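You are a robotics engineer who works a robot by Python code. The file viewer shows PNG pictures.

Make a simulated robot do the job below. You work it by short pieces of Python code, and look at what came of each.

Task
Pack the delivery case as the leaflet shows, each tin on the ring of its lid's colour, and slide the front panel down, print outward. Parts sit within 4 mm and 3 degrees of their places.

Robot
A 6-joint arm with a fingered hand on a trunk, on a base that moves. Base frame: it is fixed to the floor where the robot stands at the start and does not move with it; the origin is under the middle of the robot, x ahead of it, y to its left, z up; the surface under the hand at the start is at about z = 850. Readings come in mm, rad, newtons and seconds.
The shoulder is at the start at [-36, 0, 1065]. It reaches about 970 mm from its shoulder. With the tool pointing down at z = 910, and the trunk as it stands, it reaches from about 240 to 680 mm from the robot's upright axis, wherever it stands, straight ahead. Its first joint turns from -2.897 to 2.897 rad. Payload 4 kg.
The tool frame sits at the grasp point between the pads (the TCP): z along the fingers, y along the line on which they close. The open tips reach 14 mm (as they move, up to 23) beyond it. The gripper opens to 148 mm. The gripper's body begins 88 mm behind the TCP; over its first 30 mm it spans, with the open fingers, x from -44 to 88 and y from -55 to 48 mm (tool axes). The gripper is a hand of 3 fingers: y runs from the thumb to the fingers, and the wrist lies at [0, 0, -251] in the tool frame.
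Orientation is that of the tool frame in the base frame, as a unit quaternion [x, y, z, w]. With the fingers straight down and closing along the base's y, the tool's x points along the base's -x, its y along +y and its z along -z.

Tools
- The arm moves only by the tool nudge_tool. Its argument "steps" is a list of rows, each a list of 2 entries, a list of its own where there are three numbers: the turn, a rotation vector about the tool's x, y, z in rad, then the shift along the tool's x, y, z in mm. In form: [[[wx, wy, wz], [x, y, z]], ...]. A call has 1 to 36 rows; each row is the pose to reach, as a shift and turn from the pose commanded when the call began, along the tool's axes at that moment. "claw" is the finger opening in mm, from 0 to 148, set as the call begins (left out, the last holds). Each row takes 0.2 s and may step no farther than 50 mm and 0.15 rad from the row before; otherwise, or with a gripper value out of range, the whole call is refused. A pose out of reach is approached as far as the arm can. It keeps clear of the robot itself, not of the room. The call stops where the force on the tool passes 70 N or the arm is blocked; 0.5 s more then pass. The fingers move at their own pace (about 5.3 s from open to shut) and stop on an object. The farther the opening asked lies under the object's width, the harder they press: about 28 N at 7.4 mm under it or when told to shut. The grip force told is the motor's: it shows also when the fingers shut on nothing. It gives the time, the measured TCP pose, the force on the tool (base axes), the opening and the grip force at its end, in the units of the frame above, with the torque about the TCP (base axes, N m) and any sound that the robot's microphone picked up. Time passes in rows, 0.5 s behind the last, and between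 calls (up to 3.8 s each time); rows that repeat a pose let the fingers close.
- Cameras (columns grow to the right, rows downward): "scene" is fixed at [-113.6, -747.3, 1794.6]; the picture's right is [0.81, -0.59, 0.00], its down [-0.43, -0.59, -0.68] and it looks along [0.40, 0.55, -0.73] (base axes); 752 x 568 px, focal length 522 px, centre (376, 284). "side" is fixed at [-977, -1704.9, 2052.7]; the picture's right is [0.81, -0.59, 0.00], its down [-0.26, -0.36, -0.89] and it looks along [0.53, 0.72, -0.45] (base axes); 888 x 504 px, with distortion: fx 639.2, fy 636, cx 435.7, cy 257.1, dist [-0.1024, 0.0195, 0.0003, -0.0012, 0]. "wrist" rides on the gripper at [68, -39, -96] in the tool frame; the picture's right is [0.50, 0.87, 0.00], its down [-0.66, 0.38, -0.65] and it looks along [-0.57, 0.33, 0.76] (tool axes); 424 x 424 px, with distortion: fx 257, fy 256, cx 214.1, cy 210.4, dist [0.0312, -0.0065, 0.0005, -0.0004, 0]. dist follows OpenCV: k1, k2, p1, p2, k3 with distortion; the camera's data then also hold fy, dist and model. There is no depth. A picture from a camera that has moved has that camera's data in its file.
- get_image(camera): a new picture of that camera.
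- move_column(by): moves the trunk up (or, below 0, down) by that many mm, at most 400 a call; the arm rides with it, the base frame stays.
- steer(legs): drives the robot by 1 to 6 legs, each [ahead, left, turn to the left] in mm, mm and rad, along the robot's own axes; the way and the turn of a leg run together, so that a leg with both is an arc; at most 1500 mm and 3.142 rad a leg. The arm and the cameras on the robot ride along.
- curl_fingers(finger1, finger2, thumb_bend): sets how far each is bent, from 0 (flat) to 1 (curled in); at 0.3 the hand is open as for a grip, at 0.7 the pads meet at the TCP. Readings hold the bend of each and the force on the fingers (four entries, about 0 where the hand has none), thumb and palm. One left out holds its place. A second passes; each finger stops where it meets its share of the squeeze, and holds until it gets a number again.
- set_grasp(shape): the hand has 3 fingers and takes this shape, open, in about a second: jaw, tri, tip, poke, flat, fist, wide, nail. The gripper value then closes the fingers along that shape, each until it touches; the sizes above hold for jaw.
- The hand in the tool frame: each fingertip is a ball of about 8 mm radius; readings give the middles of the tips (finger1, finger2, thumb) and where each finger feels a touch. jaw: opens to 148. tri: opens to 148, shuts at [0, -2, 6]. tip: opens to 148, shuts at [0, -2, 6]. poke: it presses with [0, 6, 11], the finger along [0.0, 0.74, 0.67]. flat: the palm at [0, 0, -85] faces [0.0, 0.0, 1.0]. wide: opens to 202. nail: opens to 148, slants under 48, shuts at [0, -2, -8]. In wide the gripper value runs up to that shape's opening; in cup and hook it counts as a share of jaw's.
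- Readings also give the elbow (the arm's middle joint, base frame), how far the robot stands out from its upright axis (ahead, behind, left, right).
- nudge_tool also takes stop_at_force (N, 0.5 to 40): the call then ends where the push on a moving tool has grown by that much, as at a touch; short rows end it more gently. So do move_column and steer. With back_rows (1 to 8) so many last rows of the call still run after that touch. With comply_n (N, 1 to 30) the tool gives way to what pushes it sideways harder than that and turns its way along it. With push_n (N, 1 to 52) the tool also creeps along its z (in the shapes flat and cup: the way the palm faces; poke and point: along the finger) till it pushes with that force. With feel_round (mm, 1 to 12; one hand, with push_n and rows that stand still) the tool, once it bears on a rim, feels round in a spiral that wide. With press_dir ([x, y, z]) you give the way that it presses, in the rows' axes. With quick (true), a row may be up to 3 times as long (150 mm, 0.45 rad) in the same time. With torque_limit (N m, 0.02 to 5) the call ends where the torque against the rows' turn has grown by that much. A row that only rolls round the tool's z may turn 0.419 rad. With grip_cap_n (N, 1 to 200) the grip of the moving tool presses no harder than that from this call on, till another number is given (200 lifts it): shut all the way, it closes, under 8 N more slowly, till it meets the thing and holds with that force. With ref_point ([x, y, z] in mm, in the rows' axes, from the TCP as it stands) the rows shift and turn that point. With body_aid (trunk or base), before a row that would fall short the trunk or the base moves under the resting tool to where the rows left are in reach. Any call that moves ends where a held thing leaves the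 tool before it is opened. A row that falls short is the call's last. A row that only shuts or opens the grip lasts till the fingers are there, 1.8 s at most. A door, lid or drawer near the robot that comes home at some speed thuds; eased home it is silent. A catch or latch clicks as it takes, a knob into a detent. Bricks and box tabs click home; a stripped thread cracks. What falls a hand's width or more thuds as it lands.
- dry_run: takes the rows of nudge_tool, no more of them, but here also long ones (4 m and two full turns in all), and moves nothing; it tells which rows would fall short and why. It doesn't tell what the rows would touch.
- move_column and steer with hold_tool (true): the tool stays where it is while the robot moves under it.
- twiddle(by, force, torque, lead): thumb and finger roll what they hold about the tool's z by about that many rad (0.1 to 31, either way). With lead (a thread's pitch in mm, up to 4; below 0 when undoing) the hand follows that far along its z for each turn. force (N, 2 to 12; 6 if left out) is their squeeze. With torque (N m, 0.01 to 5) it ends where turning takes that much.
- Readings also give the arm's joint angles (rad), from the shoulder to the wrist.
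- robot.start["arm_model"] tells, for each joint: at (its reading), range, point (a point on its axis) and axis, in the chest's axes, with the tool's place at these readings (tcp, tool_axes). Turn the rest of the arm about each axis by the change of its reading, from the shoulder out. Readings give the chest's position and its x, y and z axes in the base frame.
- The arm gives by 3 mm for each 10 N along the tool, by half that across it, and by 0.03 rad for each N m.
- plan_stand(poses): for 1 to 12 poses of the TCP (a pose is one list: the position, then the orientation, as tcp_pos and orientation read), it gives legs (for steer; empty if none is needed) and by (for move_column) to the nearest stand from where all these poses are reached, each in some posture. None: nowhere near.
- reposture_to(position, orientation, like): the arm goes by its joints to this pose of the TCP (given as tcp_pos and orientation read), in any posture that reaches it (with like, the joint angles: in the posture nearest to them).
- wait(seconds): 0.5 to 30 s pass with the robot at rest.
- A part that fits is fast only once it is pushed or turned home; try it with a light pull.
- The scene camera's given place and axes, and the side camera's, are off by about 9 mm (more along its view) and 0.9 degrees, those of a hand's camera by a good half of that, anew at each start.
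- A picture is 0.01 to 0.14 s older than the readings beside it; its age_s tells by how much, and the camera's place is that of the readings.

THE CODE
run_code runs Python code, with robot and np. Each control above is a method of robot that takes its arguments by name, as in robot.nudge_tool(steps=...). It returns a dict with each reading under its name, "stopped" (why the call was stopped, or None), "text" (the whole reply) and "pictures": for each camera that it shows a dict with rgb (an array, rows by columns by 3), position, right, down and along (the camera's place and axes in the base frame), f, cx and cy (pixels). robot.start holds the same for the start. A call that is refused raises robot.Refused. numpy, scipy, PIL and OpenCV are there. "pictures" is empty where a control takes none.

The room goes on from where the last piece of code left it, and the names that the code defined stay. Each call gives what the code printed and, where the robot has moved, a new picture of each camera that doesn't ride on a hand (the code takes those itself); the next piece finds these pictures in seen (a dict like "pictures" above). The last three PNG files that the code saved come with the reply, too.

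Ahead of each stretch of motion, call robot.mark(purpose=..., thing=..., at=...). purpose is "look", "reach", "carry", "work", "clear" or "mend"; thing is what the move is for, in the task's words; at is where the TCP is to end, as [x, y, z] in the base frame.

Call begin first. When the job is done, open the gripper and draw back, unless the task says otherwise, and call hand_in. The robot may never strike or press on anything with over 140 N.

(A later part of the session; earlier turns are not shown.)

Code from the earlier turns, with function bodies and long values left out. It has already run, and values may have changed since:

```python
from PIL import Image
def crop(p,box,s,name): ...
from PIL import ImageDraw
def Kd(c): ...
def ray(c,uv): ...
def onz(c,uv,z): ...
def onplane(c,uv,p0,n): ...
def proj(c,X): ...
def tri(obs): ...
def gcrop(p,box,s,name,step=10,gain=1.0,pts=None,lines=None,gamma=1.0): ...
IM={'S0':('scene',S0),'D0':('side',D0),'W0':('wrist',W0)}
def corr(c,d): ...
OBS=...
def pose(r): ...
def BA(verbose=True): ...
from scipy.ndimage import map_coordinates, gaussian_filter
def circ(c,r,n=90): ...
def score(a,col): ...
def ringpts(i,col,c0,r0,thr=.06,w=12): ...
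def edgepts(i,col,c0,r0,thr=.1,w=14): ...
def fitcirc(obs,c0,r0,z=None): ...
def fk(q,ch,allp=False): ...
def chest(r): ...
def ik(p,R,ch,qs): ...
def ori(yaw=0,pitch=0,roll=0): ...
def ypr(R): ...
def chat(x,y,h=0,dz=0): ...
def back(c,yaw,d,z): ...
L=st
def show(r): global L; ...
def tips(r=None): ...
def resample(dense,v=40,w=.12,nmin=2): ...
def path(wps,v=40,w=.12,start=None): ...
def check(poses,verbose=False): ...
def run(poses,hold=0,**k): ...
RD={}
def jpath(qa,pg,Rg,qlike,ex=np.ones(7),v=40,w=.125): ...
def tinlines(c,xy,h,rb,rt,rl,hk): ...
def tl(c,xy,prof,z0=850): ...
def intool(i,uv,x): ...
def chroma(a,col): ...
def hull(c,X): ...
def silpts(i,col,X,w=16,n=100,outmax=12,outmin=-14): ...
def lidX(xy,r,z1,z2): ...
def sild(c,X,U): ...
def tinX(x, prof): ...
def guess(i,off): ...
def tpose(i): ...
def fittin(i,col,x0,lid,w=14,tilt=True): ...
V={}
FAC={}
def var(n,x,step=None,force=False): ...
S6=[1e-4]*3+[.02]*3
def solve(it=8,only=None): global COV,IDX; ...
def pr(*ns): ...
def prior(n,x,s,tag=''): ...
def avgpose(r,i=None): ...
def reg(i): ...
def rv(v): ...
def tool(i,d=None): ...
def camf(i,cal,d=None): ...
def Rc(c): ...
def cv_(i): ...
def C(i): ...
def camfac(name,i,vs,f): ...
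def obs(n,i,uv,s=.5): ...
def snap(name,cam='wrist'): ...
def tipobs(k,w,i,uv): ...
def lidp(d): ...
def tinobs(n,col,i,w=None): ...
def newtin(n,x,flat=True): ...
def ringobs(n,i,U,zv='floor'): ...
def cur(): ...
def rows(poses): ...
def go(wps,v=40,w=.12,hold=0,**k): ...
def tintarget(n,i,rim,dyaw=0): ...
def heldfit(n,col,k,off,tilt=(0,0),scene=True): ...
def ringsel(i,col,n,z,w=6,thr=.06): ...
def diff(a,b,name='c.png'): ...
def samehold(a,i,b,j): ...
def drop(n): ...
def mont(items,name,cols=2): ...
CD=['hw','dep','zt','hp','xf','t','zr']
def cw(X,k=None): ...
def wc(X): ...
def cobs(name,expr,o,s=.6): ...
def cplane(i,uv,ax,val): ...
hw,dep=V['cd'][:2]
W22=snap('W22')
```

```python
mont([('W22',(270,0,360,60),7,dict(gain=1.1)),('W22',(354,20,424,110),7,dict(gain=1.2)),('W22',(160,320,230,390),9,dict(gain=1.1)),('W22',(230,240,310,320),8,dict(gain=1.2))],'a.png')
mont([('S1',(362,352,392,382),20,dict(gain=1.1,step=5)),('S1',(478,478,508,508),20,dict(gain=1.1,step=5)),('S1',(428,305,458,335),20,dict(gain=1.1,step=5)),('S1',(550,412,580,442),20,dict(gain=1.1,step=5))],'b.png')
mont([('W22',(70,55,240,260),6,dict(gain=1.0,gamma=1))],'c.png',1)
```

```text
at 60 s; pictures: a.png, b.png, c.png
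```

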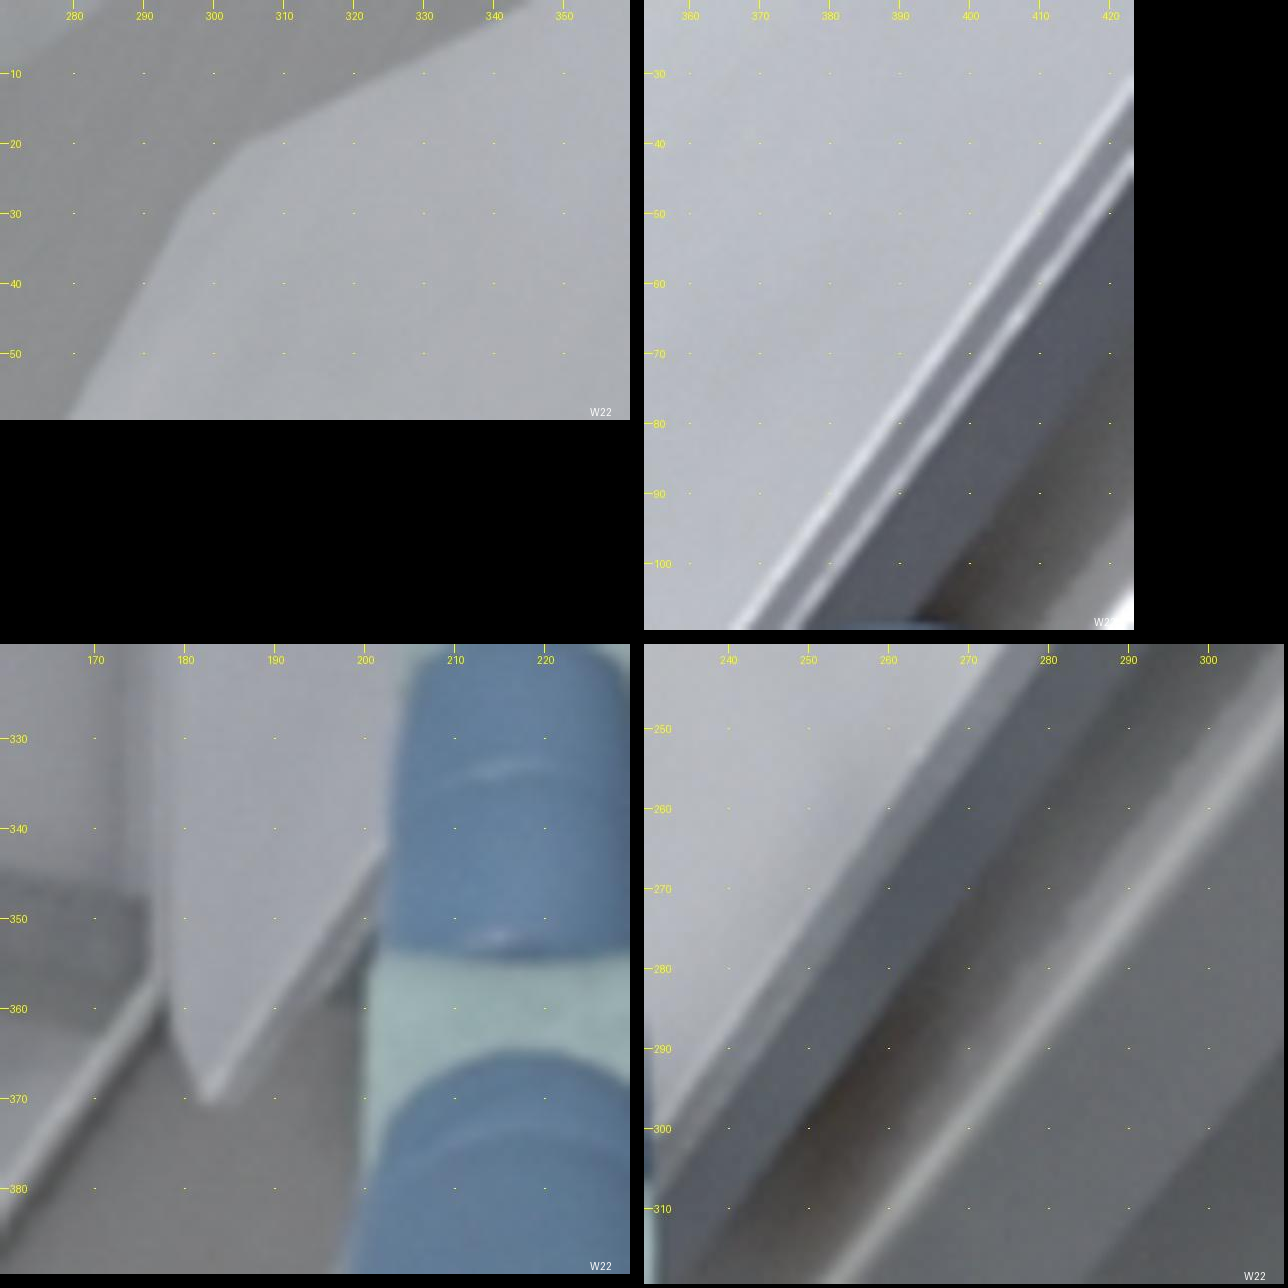

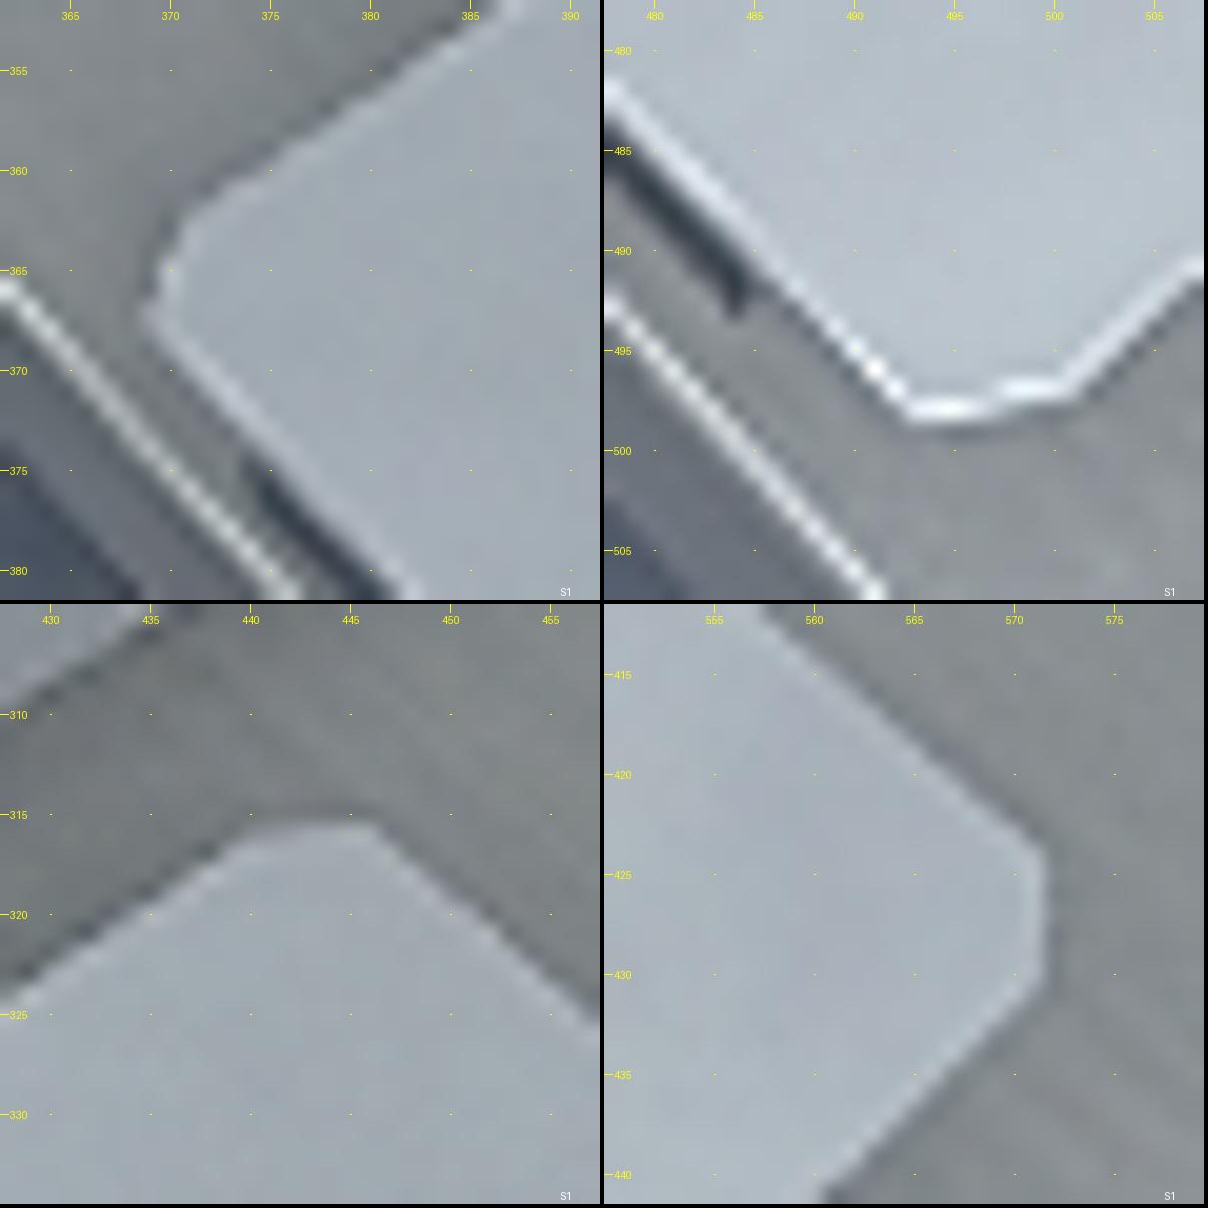

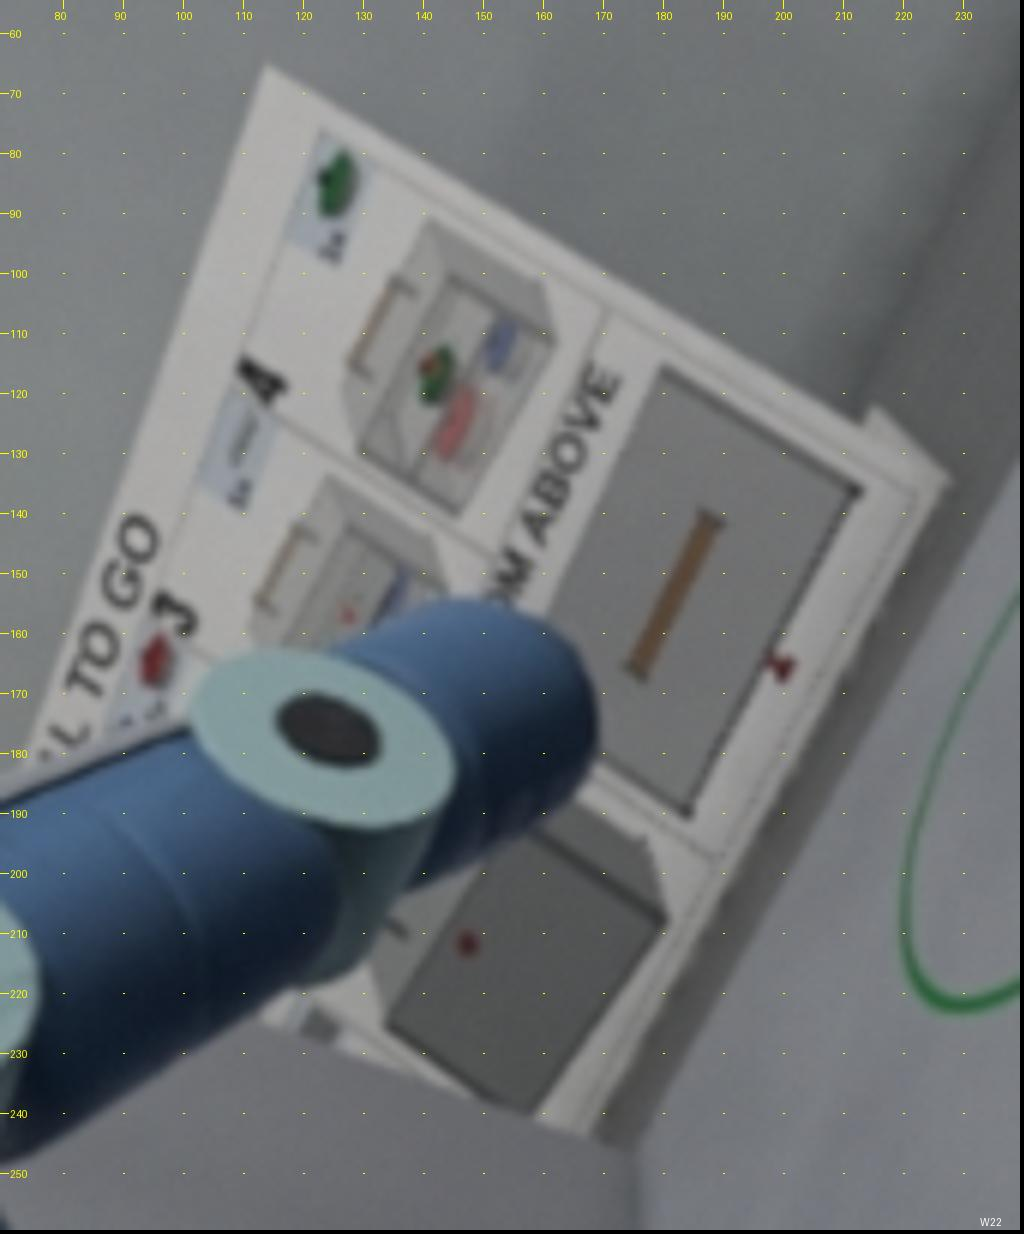

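```python
for n in('shFR','shBR','shBL','shFL','gring'): drop(n)
obs('leafTR','W22',(113.8,64.8));obs('leafBR','W22',(228.3,134.5));obs('leafFoot','W22',(215.2,121.8))
SD=['a','b','ch','gx','gy','gr'];var('sd',[109,179,8,0,0,57.6])
def bw(X,k): return np.array(X,float)@rv(k[:3]).T+k[3:]
def newbody(n,k,flat=False):
    var(n,k,S6,True);prior(n,np.array(k)*([0,0,1,1,1,1] if flat else 1),([.001]*2 if flat else [.5]*2)+[.5,100,100,100])
newbody('SH0',[0,0,.055,359,-415,877],True)
def bobs(n,dn,names,expr,o,s=.5):
    code=compile(expr,'e','eval')
    for i,uv in o.items():
        uv=np.array(uv,float)
        camfac(n+expr,i,[n,dn],lambda c,k,d,uv=uv:(proj(c,bw(eval(code,dict(zip(names,d))),k))-uv)/s)
def sobs(n,expr,o,s=.5): bobs(n,'sd',SD,expr,o,s)
sobs('SH0','(-a,b-ch,0)',{'S1':(368.8,367.3),'W22':(182,370.5)})
sobs('SH0','(-a+ch,b,0)',{'S1':(371,362),'W22':(178.3,362)})
sobs('SH0','(-a,-b+ch,0)',{'S1':(493,498.4)})
sobs('SH0','(-a+ch,-b,0)',{'S1':(501,497.2)})
sobs('SH0','(a-ch,b,0)',{'S1':(440,316)})
sobs('SH0','(a,b-ch,0)',{'S1':(446,315.3),'W22':(175.5,244.5)})
sobs('SH0','(a,-b+ch,0)',{'S1':(571.5,423.8),'W22':(296.3,28.3)})
sobs('SH0','(a-ch,-b,0)',{'S1':(571.5,430.3),'W22':(304,20.3)})
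def gringobs(n,i,w=8,mask=None):
    c=C(i);sc=score(c['rgb'],'g');d=V['sd'];out=[]
    for t in np.linspace(0,2*np.pi,90,endpoint=False):
        rr=np.linspace(d[5]-w,d[5]+w,61);uv=proj(c,bw(np.stack([d[3]+rr*np.cos(t),d[4]+rr*np.sin(t),0*rr],1),V[n]))
        if uv.min()<1 or (uv[:,0]>sc.shape[1]-2).any() or (uv[:,1]>sc.shape[0]-2).any(): continue
        v=map_coordinates(sc,[uv[:,1],uv[:,0]],order=1);b=max(v[0],v[-1])
        if v.max()-b<.025: continue
        ww=np.clip(v-(b+v.max())/2,0,None); out.append((uv*ww[:,None]).sum(0)/ww.sum())
    U=np.array(out)
    if mask and len(U): U=U[mask(U)]
    print(i,'ring pts',len(U))
    if len(U)<4: return
    s=.3*np.sqrt(max(1,len(U)/8));camfac(n+'ring',i,[n,'sd'],lambda c,k,d:sild(c,bw(circ((d[3],d[4],0),d[5],181)[:-1],k),U)/s)
solve(only=['SH0','sd'])
for rep in range(2):
    for i in('S1','W22'): gringobs('SH0',i,10)
    solve()
pr('SH0','sd','TW22','case','table');print(np.degrees(V['SH0'][:3]))
def splane(n,i,uv,ax,val):
    k=V[n];p0=np.zeros(3);p0[ax]=val;return np.round((onplane(C(i),uv,bw(p0,k),rv(k[:3])[:,ax])-k[3:])@rv(k[:3]),1)
a_=V['sd'][0]
print('front face',[splane('SH0','W22',u,0,-a_) for u in[(410,49.5),(410,60),(410,85),(260,259),(260,267),(260,280),(196,359.5)]])
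print('lip end S',splane('SH0','S1',(484,493.4),0,-a_),splane('SH0','S1',(373.6,375),0,-a_))
print('table edge',[splane('SH0','W22',u,2,850-V['SH0'][5]) for u in[(256,316),(300,258),(420,107)]])
```

```text
cost 29.7
S1 ring pts 90
W22 ring pts 76
cost 589.6
S1 ring pts 90
W22 ring pts 82
cost 589.5
SH0 [-0.0, -0.0, 0.06, 360.45, -415.22, 878.47] +- [0.0, 0.0, 0.0, 1.04, 0.76, 0.94]
sd [110.09, 180.17, 8.83, 0.76, 0.14, 57.8] +- [0.5, 0.54, 0.39, 0.47, 0.38, 0.2]
TW22 [0.0, -0.0, 0.0, 0.27, -0.08, 0.04] +- [0.0, 0.0, 0.0, 0.55, 0.54, 0.62]
case [298.13, 5.07, 0.02] +- [0.71, 0.59, 0.0]
table [849.98] +- [0.71]
[-0.008 -0.006  3.38 ]
front face [array([-110.1, -118.9,   -0.4]), array([-110.1, -115.4,   -4.6]), array([-110.1, -106.6,  -15. ]), array([-110.1,   37.1,   -0.5]), array([-110.1,   43.5,   -4.7]), array([-110.1,   54.4,  -11.9]), array([-110.1,  155.1,   -6.3])]
lip end S [-110.1 -153.6  -16.8] [-110.1  156.4  -10.2]
table edge [array([-112.4,   87.3,  -28.5]), array([-111.9,   22.8,  -28.5]), array([-112.9, -100.2,  -28.5])]
at 60 s; pictures: none, as the robot has not moved
```

```python
def intool(i,uv,x):
    p,R=tool(i);X=onplane(C(i),uv,p+R[:,0]*x,R[:,0]);return R.T@(X-p)
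for i,a,b in [('W0',(10,215.5),(22,137.3)),('W4',(37.5,215.3),(126.5,178)),('W18',(83.5,219),(165,194.5)),('W9',(128,230.5),(193.8,203.8))]:
    A=intool(i,a,11);B=intool(i,b,10);T=np.array(RD[i]['fingertips'][2])
    ang=lambda d:round(np.degrees(np.arctan2(d[1],d[2])),1)
    print(i,A,B,T,'L2',np.linalg.norm((B-A)[1:]),ang(B-A),'L3',np.linalg.norm((T-B)[1:]),ang(T-B),'all',ang(T-A))
ch=chest(L);qn=L['joint angles']
for n,p_,o in [('press',(373,-415,922),(3.4,20)),('drag',(320,-418,922),(3.4,20)),('pre',(160,-427,860),(3.4,-27)),('grip',(240,-422,878),(3.4,-27)),('lift',(230,-422,960),(3.4,-30)),('back',(85,-380,990),(1.3,-30))]:
    print(n,*ik(np.array(p_),ori(*o),ch,qn))
for b in [(-310,388),(-340,400)]:
  for n,p_,o in [('start',(90,0,990),(1.3,-30)),('mid',(220,3,980),(1.3,-30)),('end',(350,6,980),(1.3,-28))]:
    print(n,*ik(np.array(p_),ori(*o),chat(*b),qn))
```

```text
W0 [ 11.    -63.419 -47.74 ] [ 10.    -76.164 -17.433] [  0.3 -82.9   6.3] L2 32.87806902306435 -22.8 L3 24.670562225841845 -15.8 all -19.8
W4 [ 11.    -58.827 -45.113] [ 10.    -43.796 -15.576] [  0.5 -30.4   2.9] L2 33.14142788675457 27.0 L3 22.821188905976673 35.9 all 30.6
W18 [ 11.    -49.239 -41.299] [ 10.    -28.898 -15.58 ] [  0.4 -18.4   5.2] L2 32.79050999496165 38.3 L3 23.28111374715265 26.8 all 33.6
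W9 [ 11.    -37.177 -39.791] [ 10.    -16.766 -13.75 ] [ 0.7 -4.6  6.5] L2 33.08685874985367 38.1 L3 23.62367890169493 31.0 all 35.1
press [0.747 1.016 0.    1.072 1.831 0.817 1.013] 0.0
drag [0.807 0.928 0.    1.284 1.888 0.901 0.875] 0.0
pre [0.946 1.397 0.    1.283 2.338 1.925 0.401] 0.0
grip [0.841 1.402 0.    1.119 2.448 1.771 0.471] 0.0
lift [0.86  1.217 0.    1.303 2.459 1.824 0.487] 0.0
back [1.044 0.971 0.    1.855 2.234 2.007 0.3  ] 29.2
start [1.02  0.967 0.    1.867 2.245 2.007 0.289] 29.5
mid [0.799 1.087 0.    1.572 2.504 1.903 0.364] 0.0
end [0.656 1.2   0.    1.16  2.621 1.575 0.455] 0.0
start [0.973 1.012 0.    1.772 2.319 2.007 0.326] 13.8
mid [0.776 1.123 0.    1.448 2.536 1.825 0.408] 0.0
end [0.643 1.278 0.    0.962 2.627 1.467 0.505] 0.0
at 60 s; pictures: none, as the robot has not moved
```

```python
k0=V['SH0'].copy();ys=np.degrees(k0[2]);Rp=ori(ys,20);mid=np.mean(L['fingertips'][:2],0)
pp=bw([12,0,8],k0)-Rp@mid;print(pp)
robot.mark(purpose='reach',thing='shelf',at=pp.tolist())
go([((300,-419,950),ori(-2,13)),(pp+[0,0,7],Rp)],v=34,w=.09)
p,R=cur()
run([(np.r_[pp[:2],p[2]-d],Rp) for d in (4,8,11,13,15,17,19,21,23)],stop_at_force=13)
print(tips())
W23=snap('W23');snap('S23','scene')
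gcrop(W23,(0,0,424,424),2,'a.png',20,1.1)
```

```text
[ 379.963 -415.414  925.257]
rows 8 ikerr 0.0 qmin [0.742 0.822 0.    1.041 1.804 0.805 0.343] qmax [0.867 1.014 0.    1.798 2.488 1.306 1.055]
t 61.9 stop None p [ 380.3 -413.4  932.3] ypr [ 3.45 19.76  0.08] F [-0.2, -0.7, -0.7] T [0.01, 0.0, 0.0]
 gap 82.7 ff 0.0 fingers bend [0.34, 0.32, 0.55] forces [0.0, 0.0, 0.1, 0.1, 0.0, 0.0] tips [[65.5, 38.9, 6.2], [-68.2, 39.1, 6.3], [0.5, -35.0, 6.3]]
 q [0.742, 1.014, 0.0, 1.044, 1.813, 0.808, 1.049] base [-308.1, 18.3, 0.007] chest [-374.1, 15.0, 1069.6]
  {"joints allow a turn about the tool's z of": [1.92, -4.014]}
t 63.9 stop stopped in row 7: the force on the tool changed by as much as was asked; the commanded pose now lies on the row's line, as far along as the tool got p [ 379.8 -415.8  926.5] ypr [ 3.77 20.14  0.9 ] F [1.1, -0.7, 5.8] T [0.24, 0.03, 0.01]
 gap 79.2 ff 3.1 fingers bend [0.35, 0.32, 0.55] forces [1.4, 4.9, 0.1, 0.1, 0.1, 0.0] tips [[61.2, 36.5, 8.5], [-67.9, 37.6, 6.1], [0.5, -35.0, 6.3]]
 q [0.745, 1.031, 0.0, 1.025, 1.799, 0.812, 1.07] base [-308.1, 18.3, 0.007] chest [-374.3, 15.8, 1070.1]
  {'touch': [[65.2, 41.7, 15.9], [-70.5, 45.2, 13.0], None], "joints allow a turn about the tool's z of": [1.92, -4.014], 'stopped in row 7': "the force on the tool changed by as much as was asked; the commanded pose now lies on the row's line, as far along as the tool got"}
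[[ 378.877 -476.61   888.404]
 [ 368.463 -347.915  890.107]
 [ 397.792 -415.668  957.179]]
at 64 s; pictures: scene, side, a.png
```

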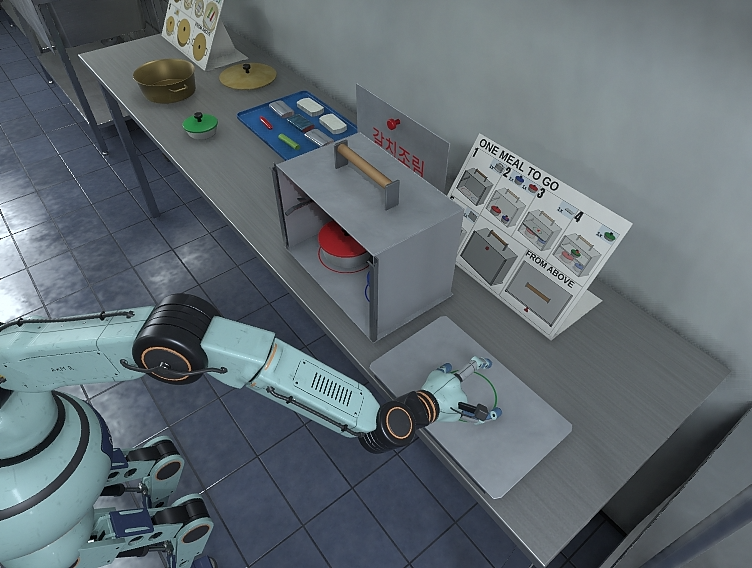

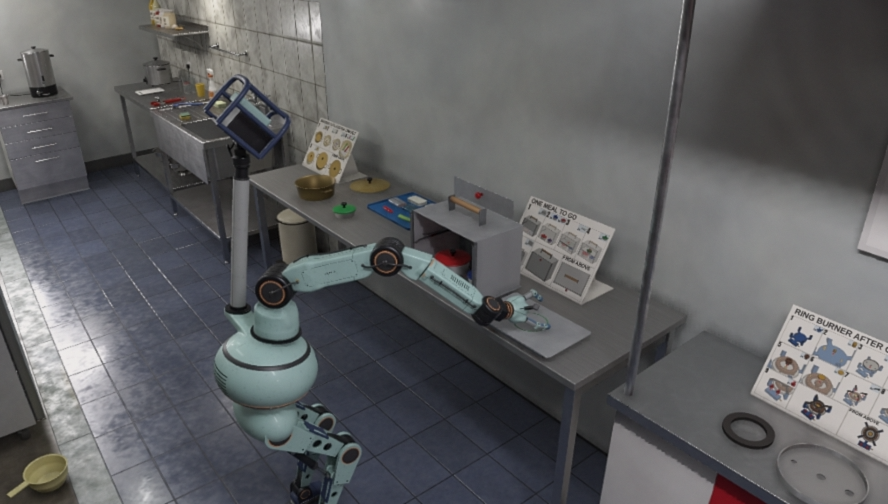

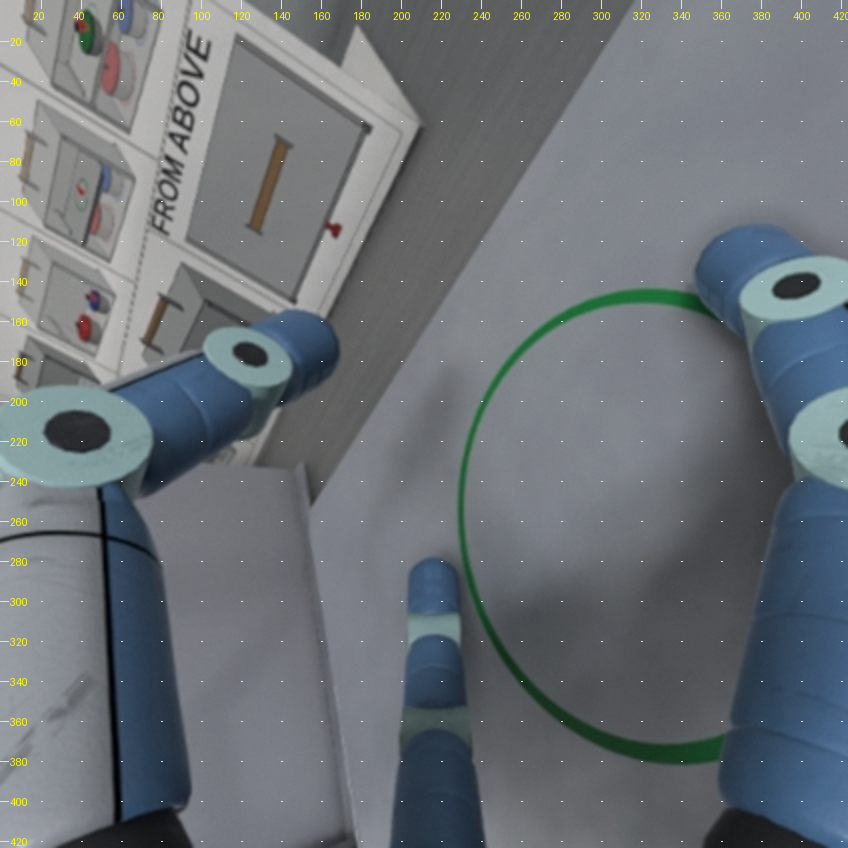

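```python
p,R=cur();ex=rv(k0[:3])[:,0]
robot.mark(purpose='work',thing='shelf',at=(p-50*ex).tolist())
run([(p-d*ex,R) for d in (0,0,0,2,5,10,16,22,28,34,40,45,48,50)],push_n=12,press_dir=(R.T@[0,0,-1]).tolist())
print(tips())
W24=snap('W24');snap('S24','scene')
gcrop(W24,(0,0,424,424),2,'a.png',20,1.1,lines=[proj(C('W24'),bw(circ((0.7,0,0),57.8),k0))])
gcrop(IM['S24'][1],(330,290,600,540),4,'b.png',10,1.2)
```

```text
t 67.2 stop None p [ 331.  -420.1  926. ] ypr [ 3.34 19.63  0.17] F [2.4, 1.0, 13.0] T [0.14, -0.05, -0.03]
 gap 83.5 ff 6.3 fingers bend [0.33, 0.33, 0.55] forces [6.0, 7.1, 0.0, 0.0, 0.0, 0.0] tips [[65.7, 38.9, 6.3], [-66.8, 38.8, 6.3], [0.5, -35.0, 6.3]]
 q [0.798, 0.948, 0.0, 1.232, 1.878, 0.888, 0.909] base [-308.1, 18.3, 0.007] chest [-374.4, 16.1, 1070.1]
  {'touch': [[67.6, 45.6, 13.1], [-69.6, 43.8, 14.7], None], "joints allow a turn about the tool's z of": [2.094, -3.84]}
[[ 327.638 -485.991  887.059]
 [ 320.079 -353.708  887.526]
 [ 348.695 -419.672  956.849]]
at 67 s; pictures: scene, side, a.png, b.png
```

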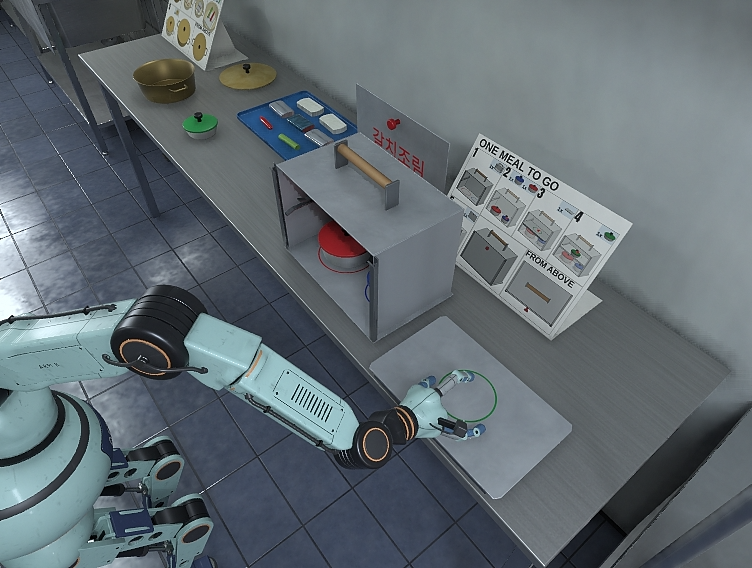

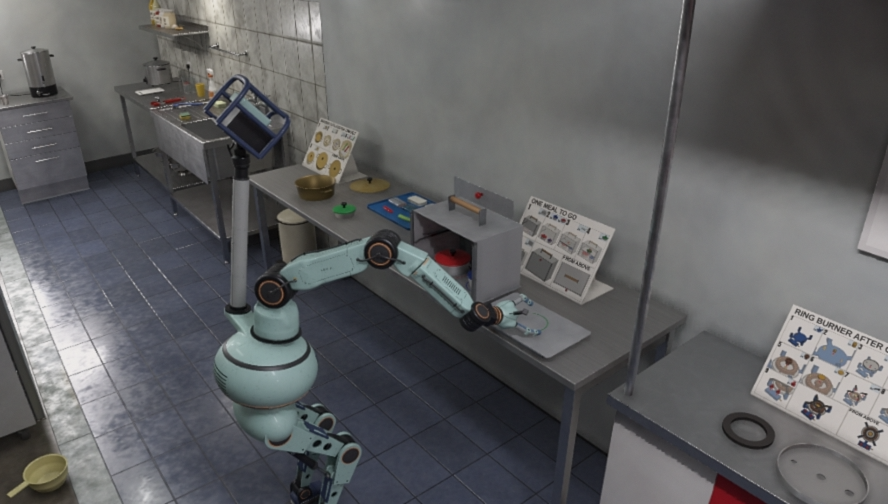

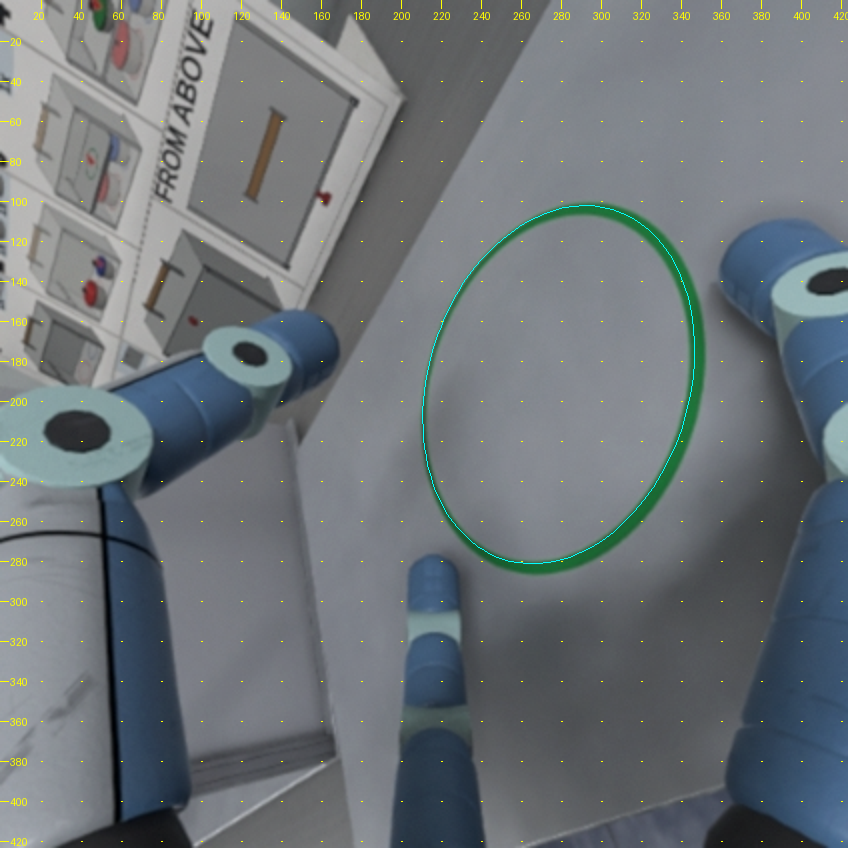

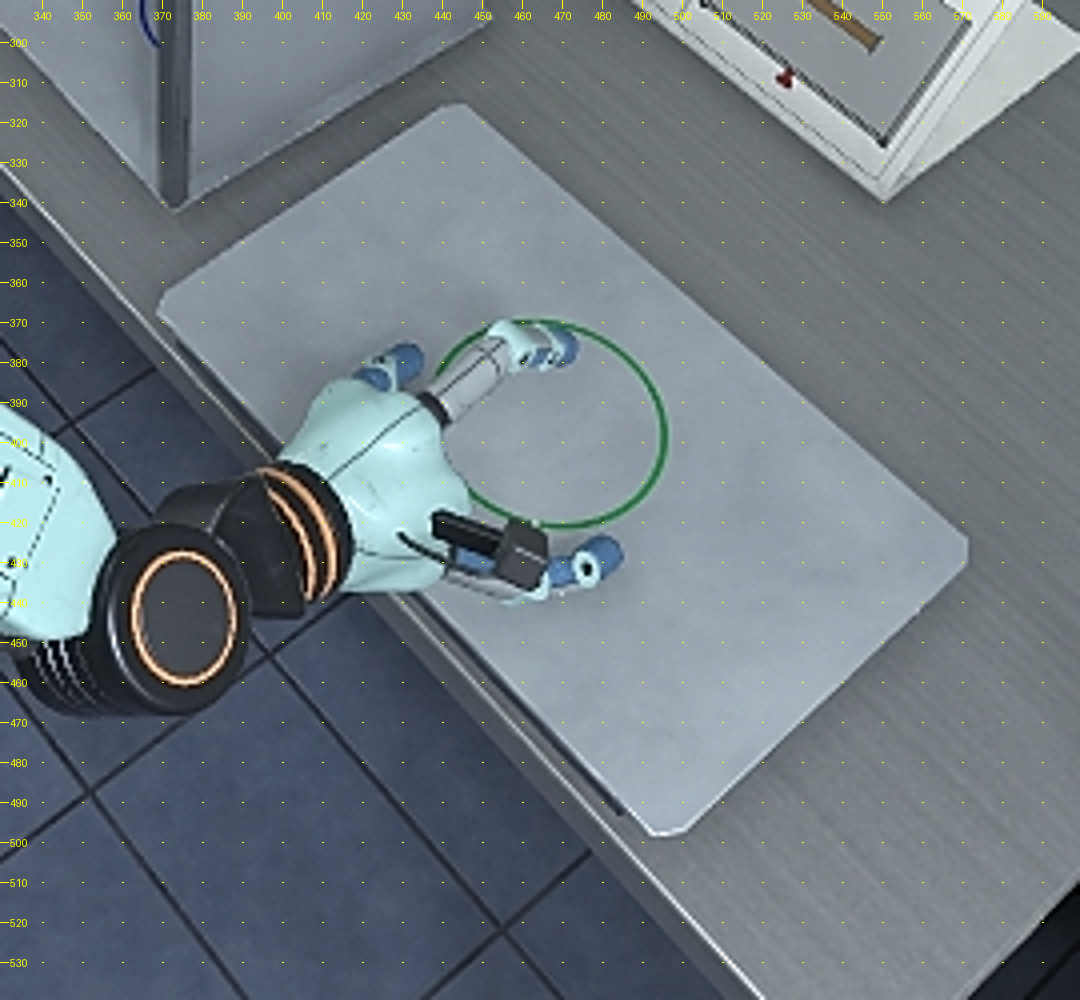

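```python
gringobs('SH0','W24',8);solve();k0=V['SH0'].copy();pr('SH0','TW24')
Rh=ori(ys,50);mid=np.mean(L['fingertips'][:2],0)
ph=bw([132,0,-6],k0)-Rh@mid;print(ph)
robot.mark(purpose='mend',thing='shelf',at=ph.tolist())
p,R=cur()
print(ik(ph,Rh,chat(-108,18),L['joint angles']))
go([(p+[0,0,16],ori(ys,23)),(ph+[-200,0,32],Rh)],v=25,w=.11)
show(robot.steer(legs=[[200,0,0]]))
print(tips())
W25=snap('W25');snap('S25','scene')
def outline(k):
    a,b,c=V['sd'][:3];return bw([(-a,b-c,0),(-a+c,b,0),(a-c,b,0),(a,b-c,0),(a,-b+c,0),(a-c,-b,0),(-a+c,-b,0),(-a,-b+c,0),(-a,b-c,0)],k)
def poly(c,X,n=30):
    Y=np.concatenate([np.linspace(a,b,n) for a,b in zip(X[:-1],X[1:])]);D=(Y-c['position'])@Rc(c).T
    ok=(D[:,2]>5)&(np.hypot(D[:,0],D[:,1])<1.4*D[:,2]);U=proj(c,Y);out=[];cu=[]
    for u,o in zip(U,ok):
        if o: cu.append(u)
        elif cu: out.append(cu);cu=[]
    return [l for l in out+[cu] if len(l)>1]
gcrop(W25,(0,0,424,424),2,'a.png',20,1.1,lines=poly(C('W25'),outline(k0)))
```

```text
W24 ring pts 90
cost 591.5
SH0 [-0.0, -0.0, 0.06, 359.66, -415.4, 878.88] +- [0.0, 0.0, 0.0, 0.85, 0.69, 0.77]
TW24 [-0.0, -0.0, -0.0, 0.64, 0.0, 0.23] +- [0.0, 0.0, 0.0, 0.51, 0.46, 0.5]
[ 517.129 -406.711  902.689]
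(array([0.727, 0.895, 0.   , 1.046, 0.926, 0.735, 1.786]), 0.0)
rows 8 ikerr 0.0 qmin [0.736 0.85  0.    1.026 0.878 0.73  0.933] qmax [0.799 0.935 0.    1.23  1.857 0.88  1.851]
t 68.3 stop stopped in row 4: the held thing left the tool; the commanded pose is now the measured one p [ 326.  -413.8  934.6] ypr [ 3.11 33.25 -0.39] F [-1.0, -0.8, -0.3] T [0.0, -0.03, -0.03]
 gap 80.0 ff 0.2 fingers bend [0.35, 0.33, 0.55] forces [0.1, 0.0, 0.0, 0.0, 0.1, 0.1] tips [[64.0, 35.6, 6.3], [-67.5, 37.0, 5.9], [0.0, -34.9, 5.1]]
 q [0.78, 0.866, 0.0, 1.189, 1.477, 0.742, 1.276] base [-308.1, 18.3, 0.007] chest [-373.3, 16.0, 1070.2]
  {"joints allow a turn about the tool's z of": [1.745, -4.189], 'stopped in row 4': 'the held thing left the tool; the commanded pose is now the measured one'}
t 70.2 stop None p [ 529.7 -412.1  934.3] ypr [ 3.34 33.51 -0.43] F [0.2, 1.1, 0.2] T [0.01, -0.01, -0.01]
 gap 82.4 ff 0.1 fingers bend [0.34, 0.32, 0.55] forces [0.1, 0.0, 0.1, 0.0, 0.0, 0.0] tips [[64.8, 37.4, 5.9], [-68.5, 39.0, 5.5], [-0.1, -34.9, 6.3]]
 q [0.78, 0.866, 0.0, 1.189, 1.475, 0.742, 1.278] base [-105.6, 16.0, 0.006] chest [-172.0, 16.5, 1069.7]
[[ 518.062 -477.97   900.265]
 [ 508.526 -345.015  898.317]
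 [ 554.156 -410.309  959.921]]
at 70 s; pictures: scene, side, a.png
```

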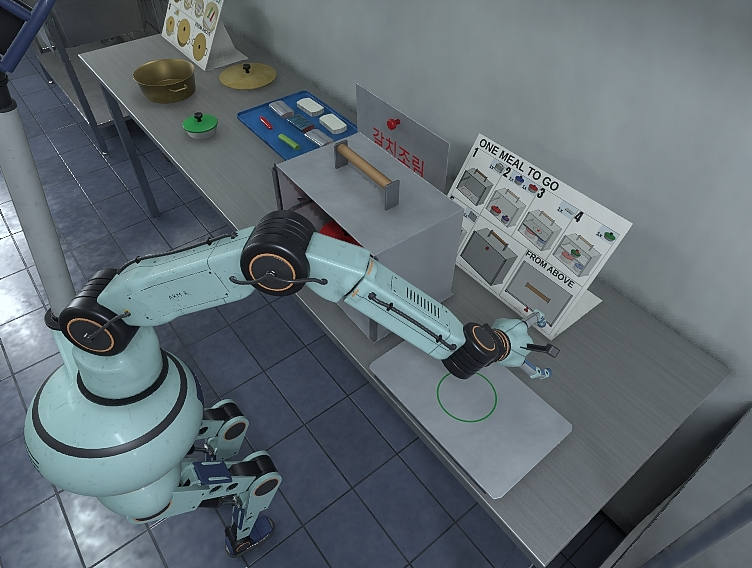

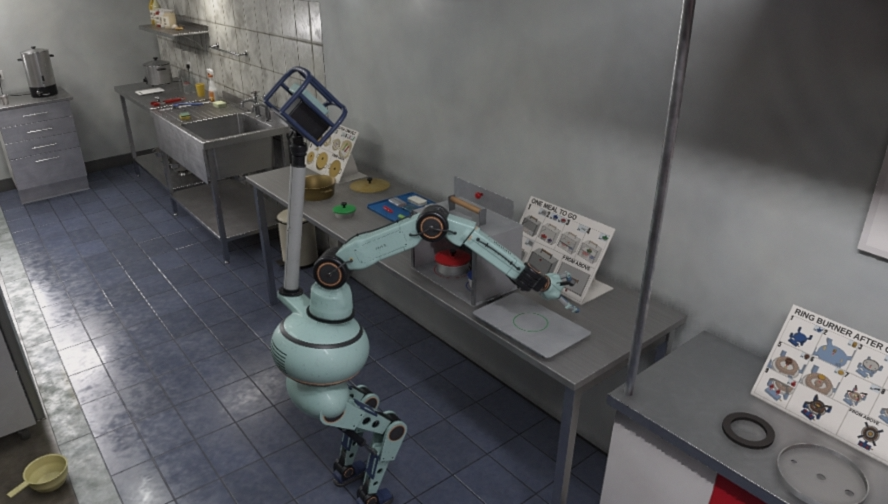

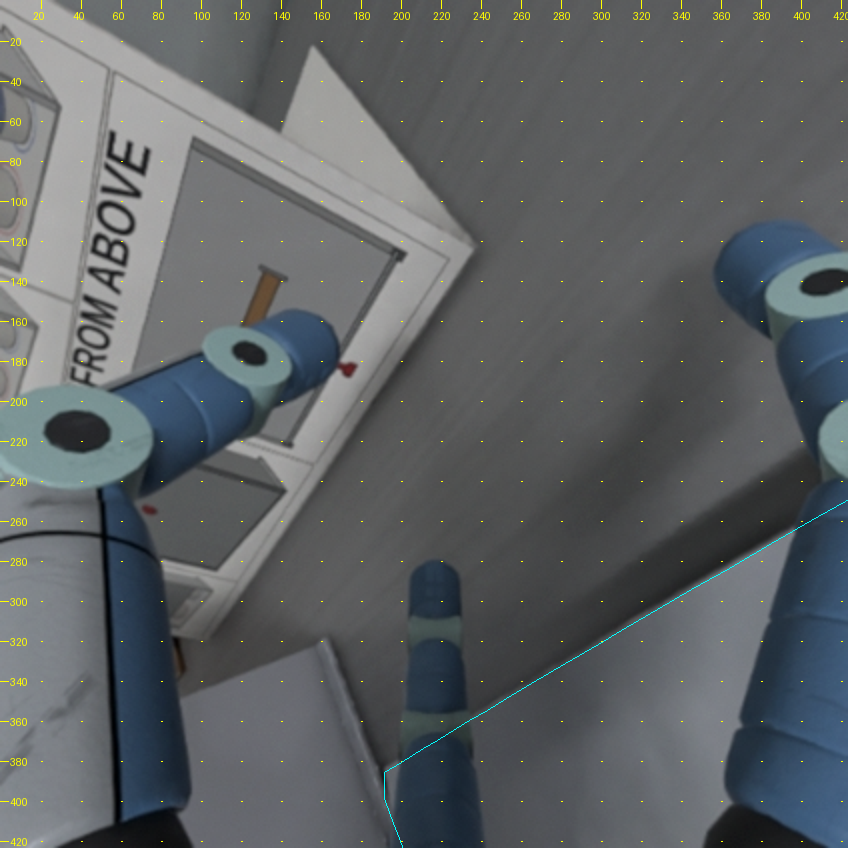

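```python
mid=np.mean(L['fingertips'][:2],0)
hk=lambda d,z=-6:(bw([d,0,z],k0)-Rh@mid,Rh)
go([hk(146,8),hk(134)],v=14,w=.08)
assert not L['stopped'] and max(L['finger forces'])<1
robot.mark(purpose='work',thing='shelf',at=hk(72)[0].tolist())
run([hk(d) for d in np.arange(130,87,-5)],stop_at_force=12)
print(tips())
W26=snap('W26');snap('S26','scene');snap('D26','side')
gcrop(W26,(0,0,424,424),2,'a.png',20,1.2,gamma=.8,lines=poly(C('W26'),outline(k0)))
gcrop(IM['S26'][1],(330,290,600,540),4,'b.png',10,1.2,lines=poly(C('S26'),outline(k0)))
```

```text
rows 8 ikerr 0.0 qmin [0.729 0.865 0.    0.984 0.889 0.721 1.323] qmax [0.776 0.91  0.    1.176 1.428 0.761 1.841]
t 72.3 stop None p [ 520.  -408.6  902.4] ypr [ 2.93 50.13 -0.08] F [-0.5, 0.6, -0.6] T [0.02, -0.01, -0.04]
 gap 82.4 ff 0.1 fingers bend [0.34, 0.32, 0.55] forces [0.1, 0.0, 0.0, 0.0, 0.1, 0.0] tips [[64.8, 37.4, 5.9], [-68.5, 39.0, 5.5], [-0.1, -34.9, 6.3]]
 q [0.737, 0.902, 0.0, 1.031, 0.918, 0.738, 1.801] base [-108.0, 20.4, 0.008] chest [-171.9, 16.6, 1069.7]
  {"joints allow a turn about the tool's z of": [1.222, -4.712]}
t 74.6 stop None p [ 475.6 -410.8  902.1] ypr [ 3.55 50.05  0.01] F [1.6, 0.9, 1.5] T [0.1, 0.07, -0.1]
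 gap 82.3 ff 1.4 fingers bend [0.34, 0.33, 0.55] forces [0.2, 2.2, 0.0, 0.0, 0.0, 0.1] tips [[64.8, 37.4, 5.9], [-65.0, 38.6, 8.3], [-0.1, -34.9, 6.3]]
 q [0.785, 0.815, 0.0, 1.223, 1.023, 0.721, 1.628] base [-108.0, 20.4, 0.008] chest [-171.8, 16.7, 1069.7]
  {'touch': [None, [-64.0, 45.9, -9.9], None], "joints allow a turn about the tool's z of": [1.396, -4.538]}
[[ 454.76  -477.008  873.555]
 [ 447.372 -347.417  870.962]
 [ 506.337 -408.802  919.678]]
at 75 s; pictures: scene, side, a.png, b.png
```

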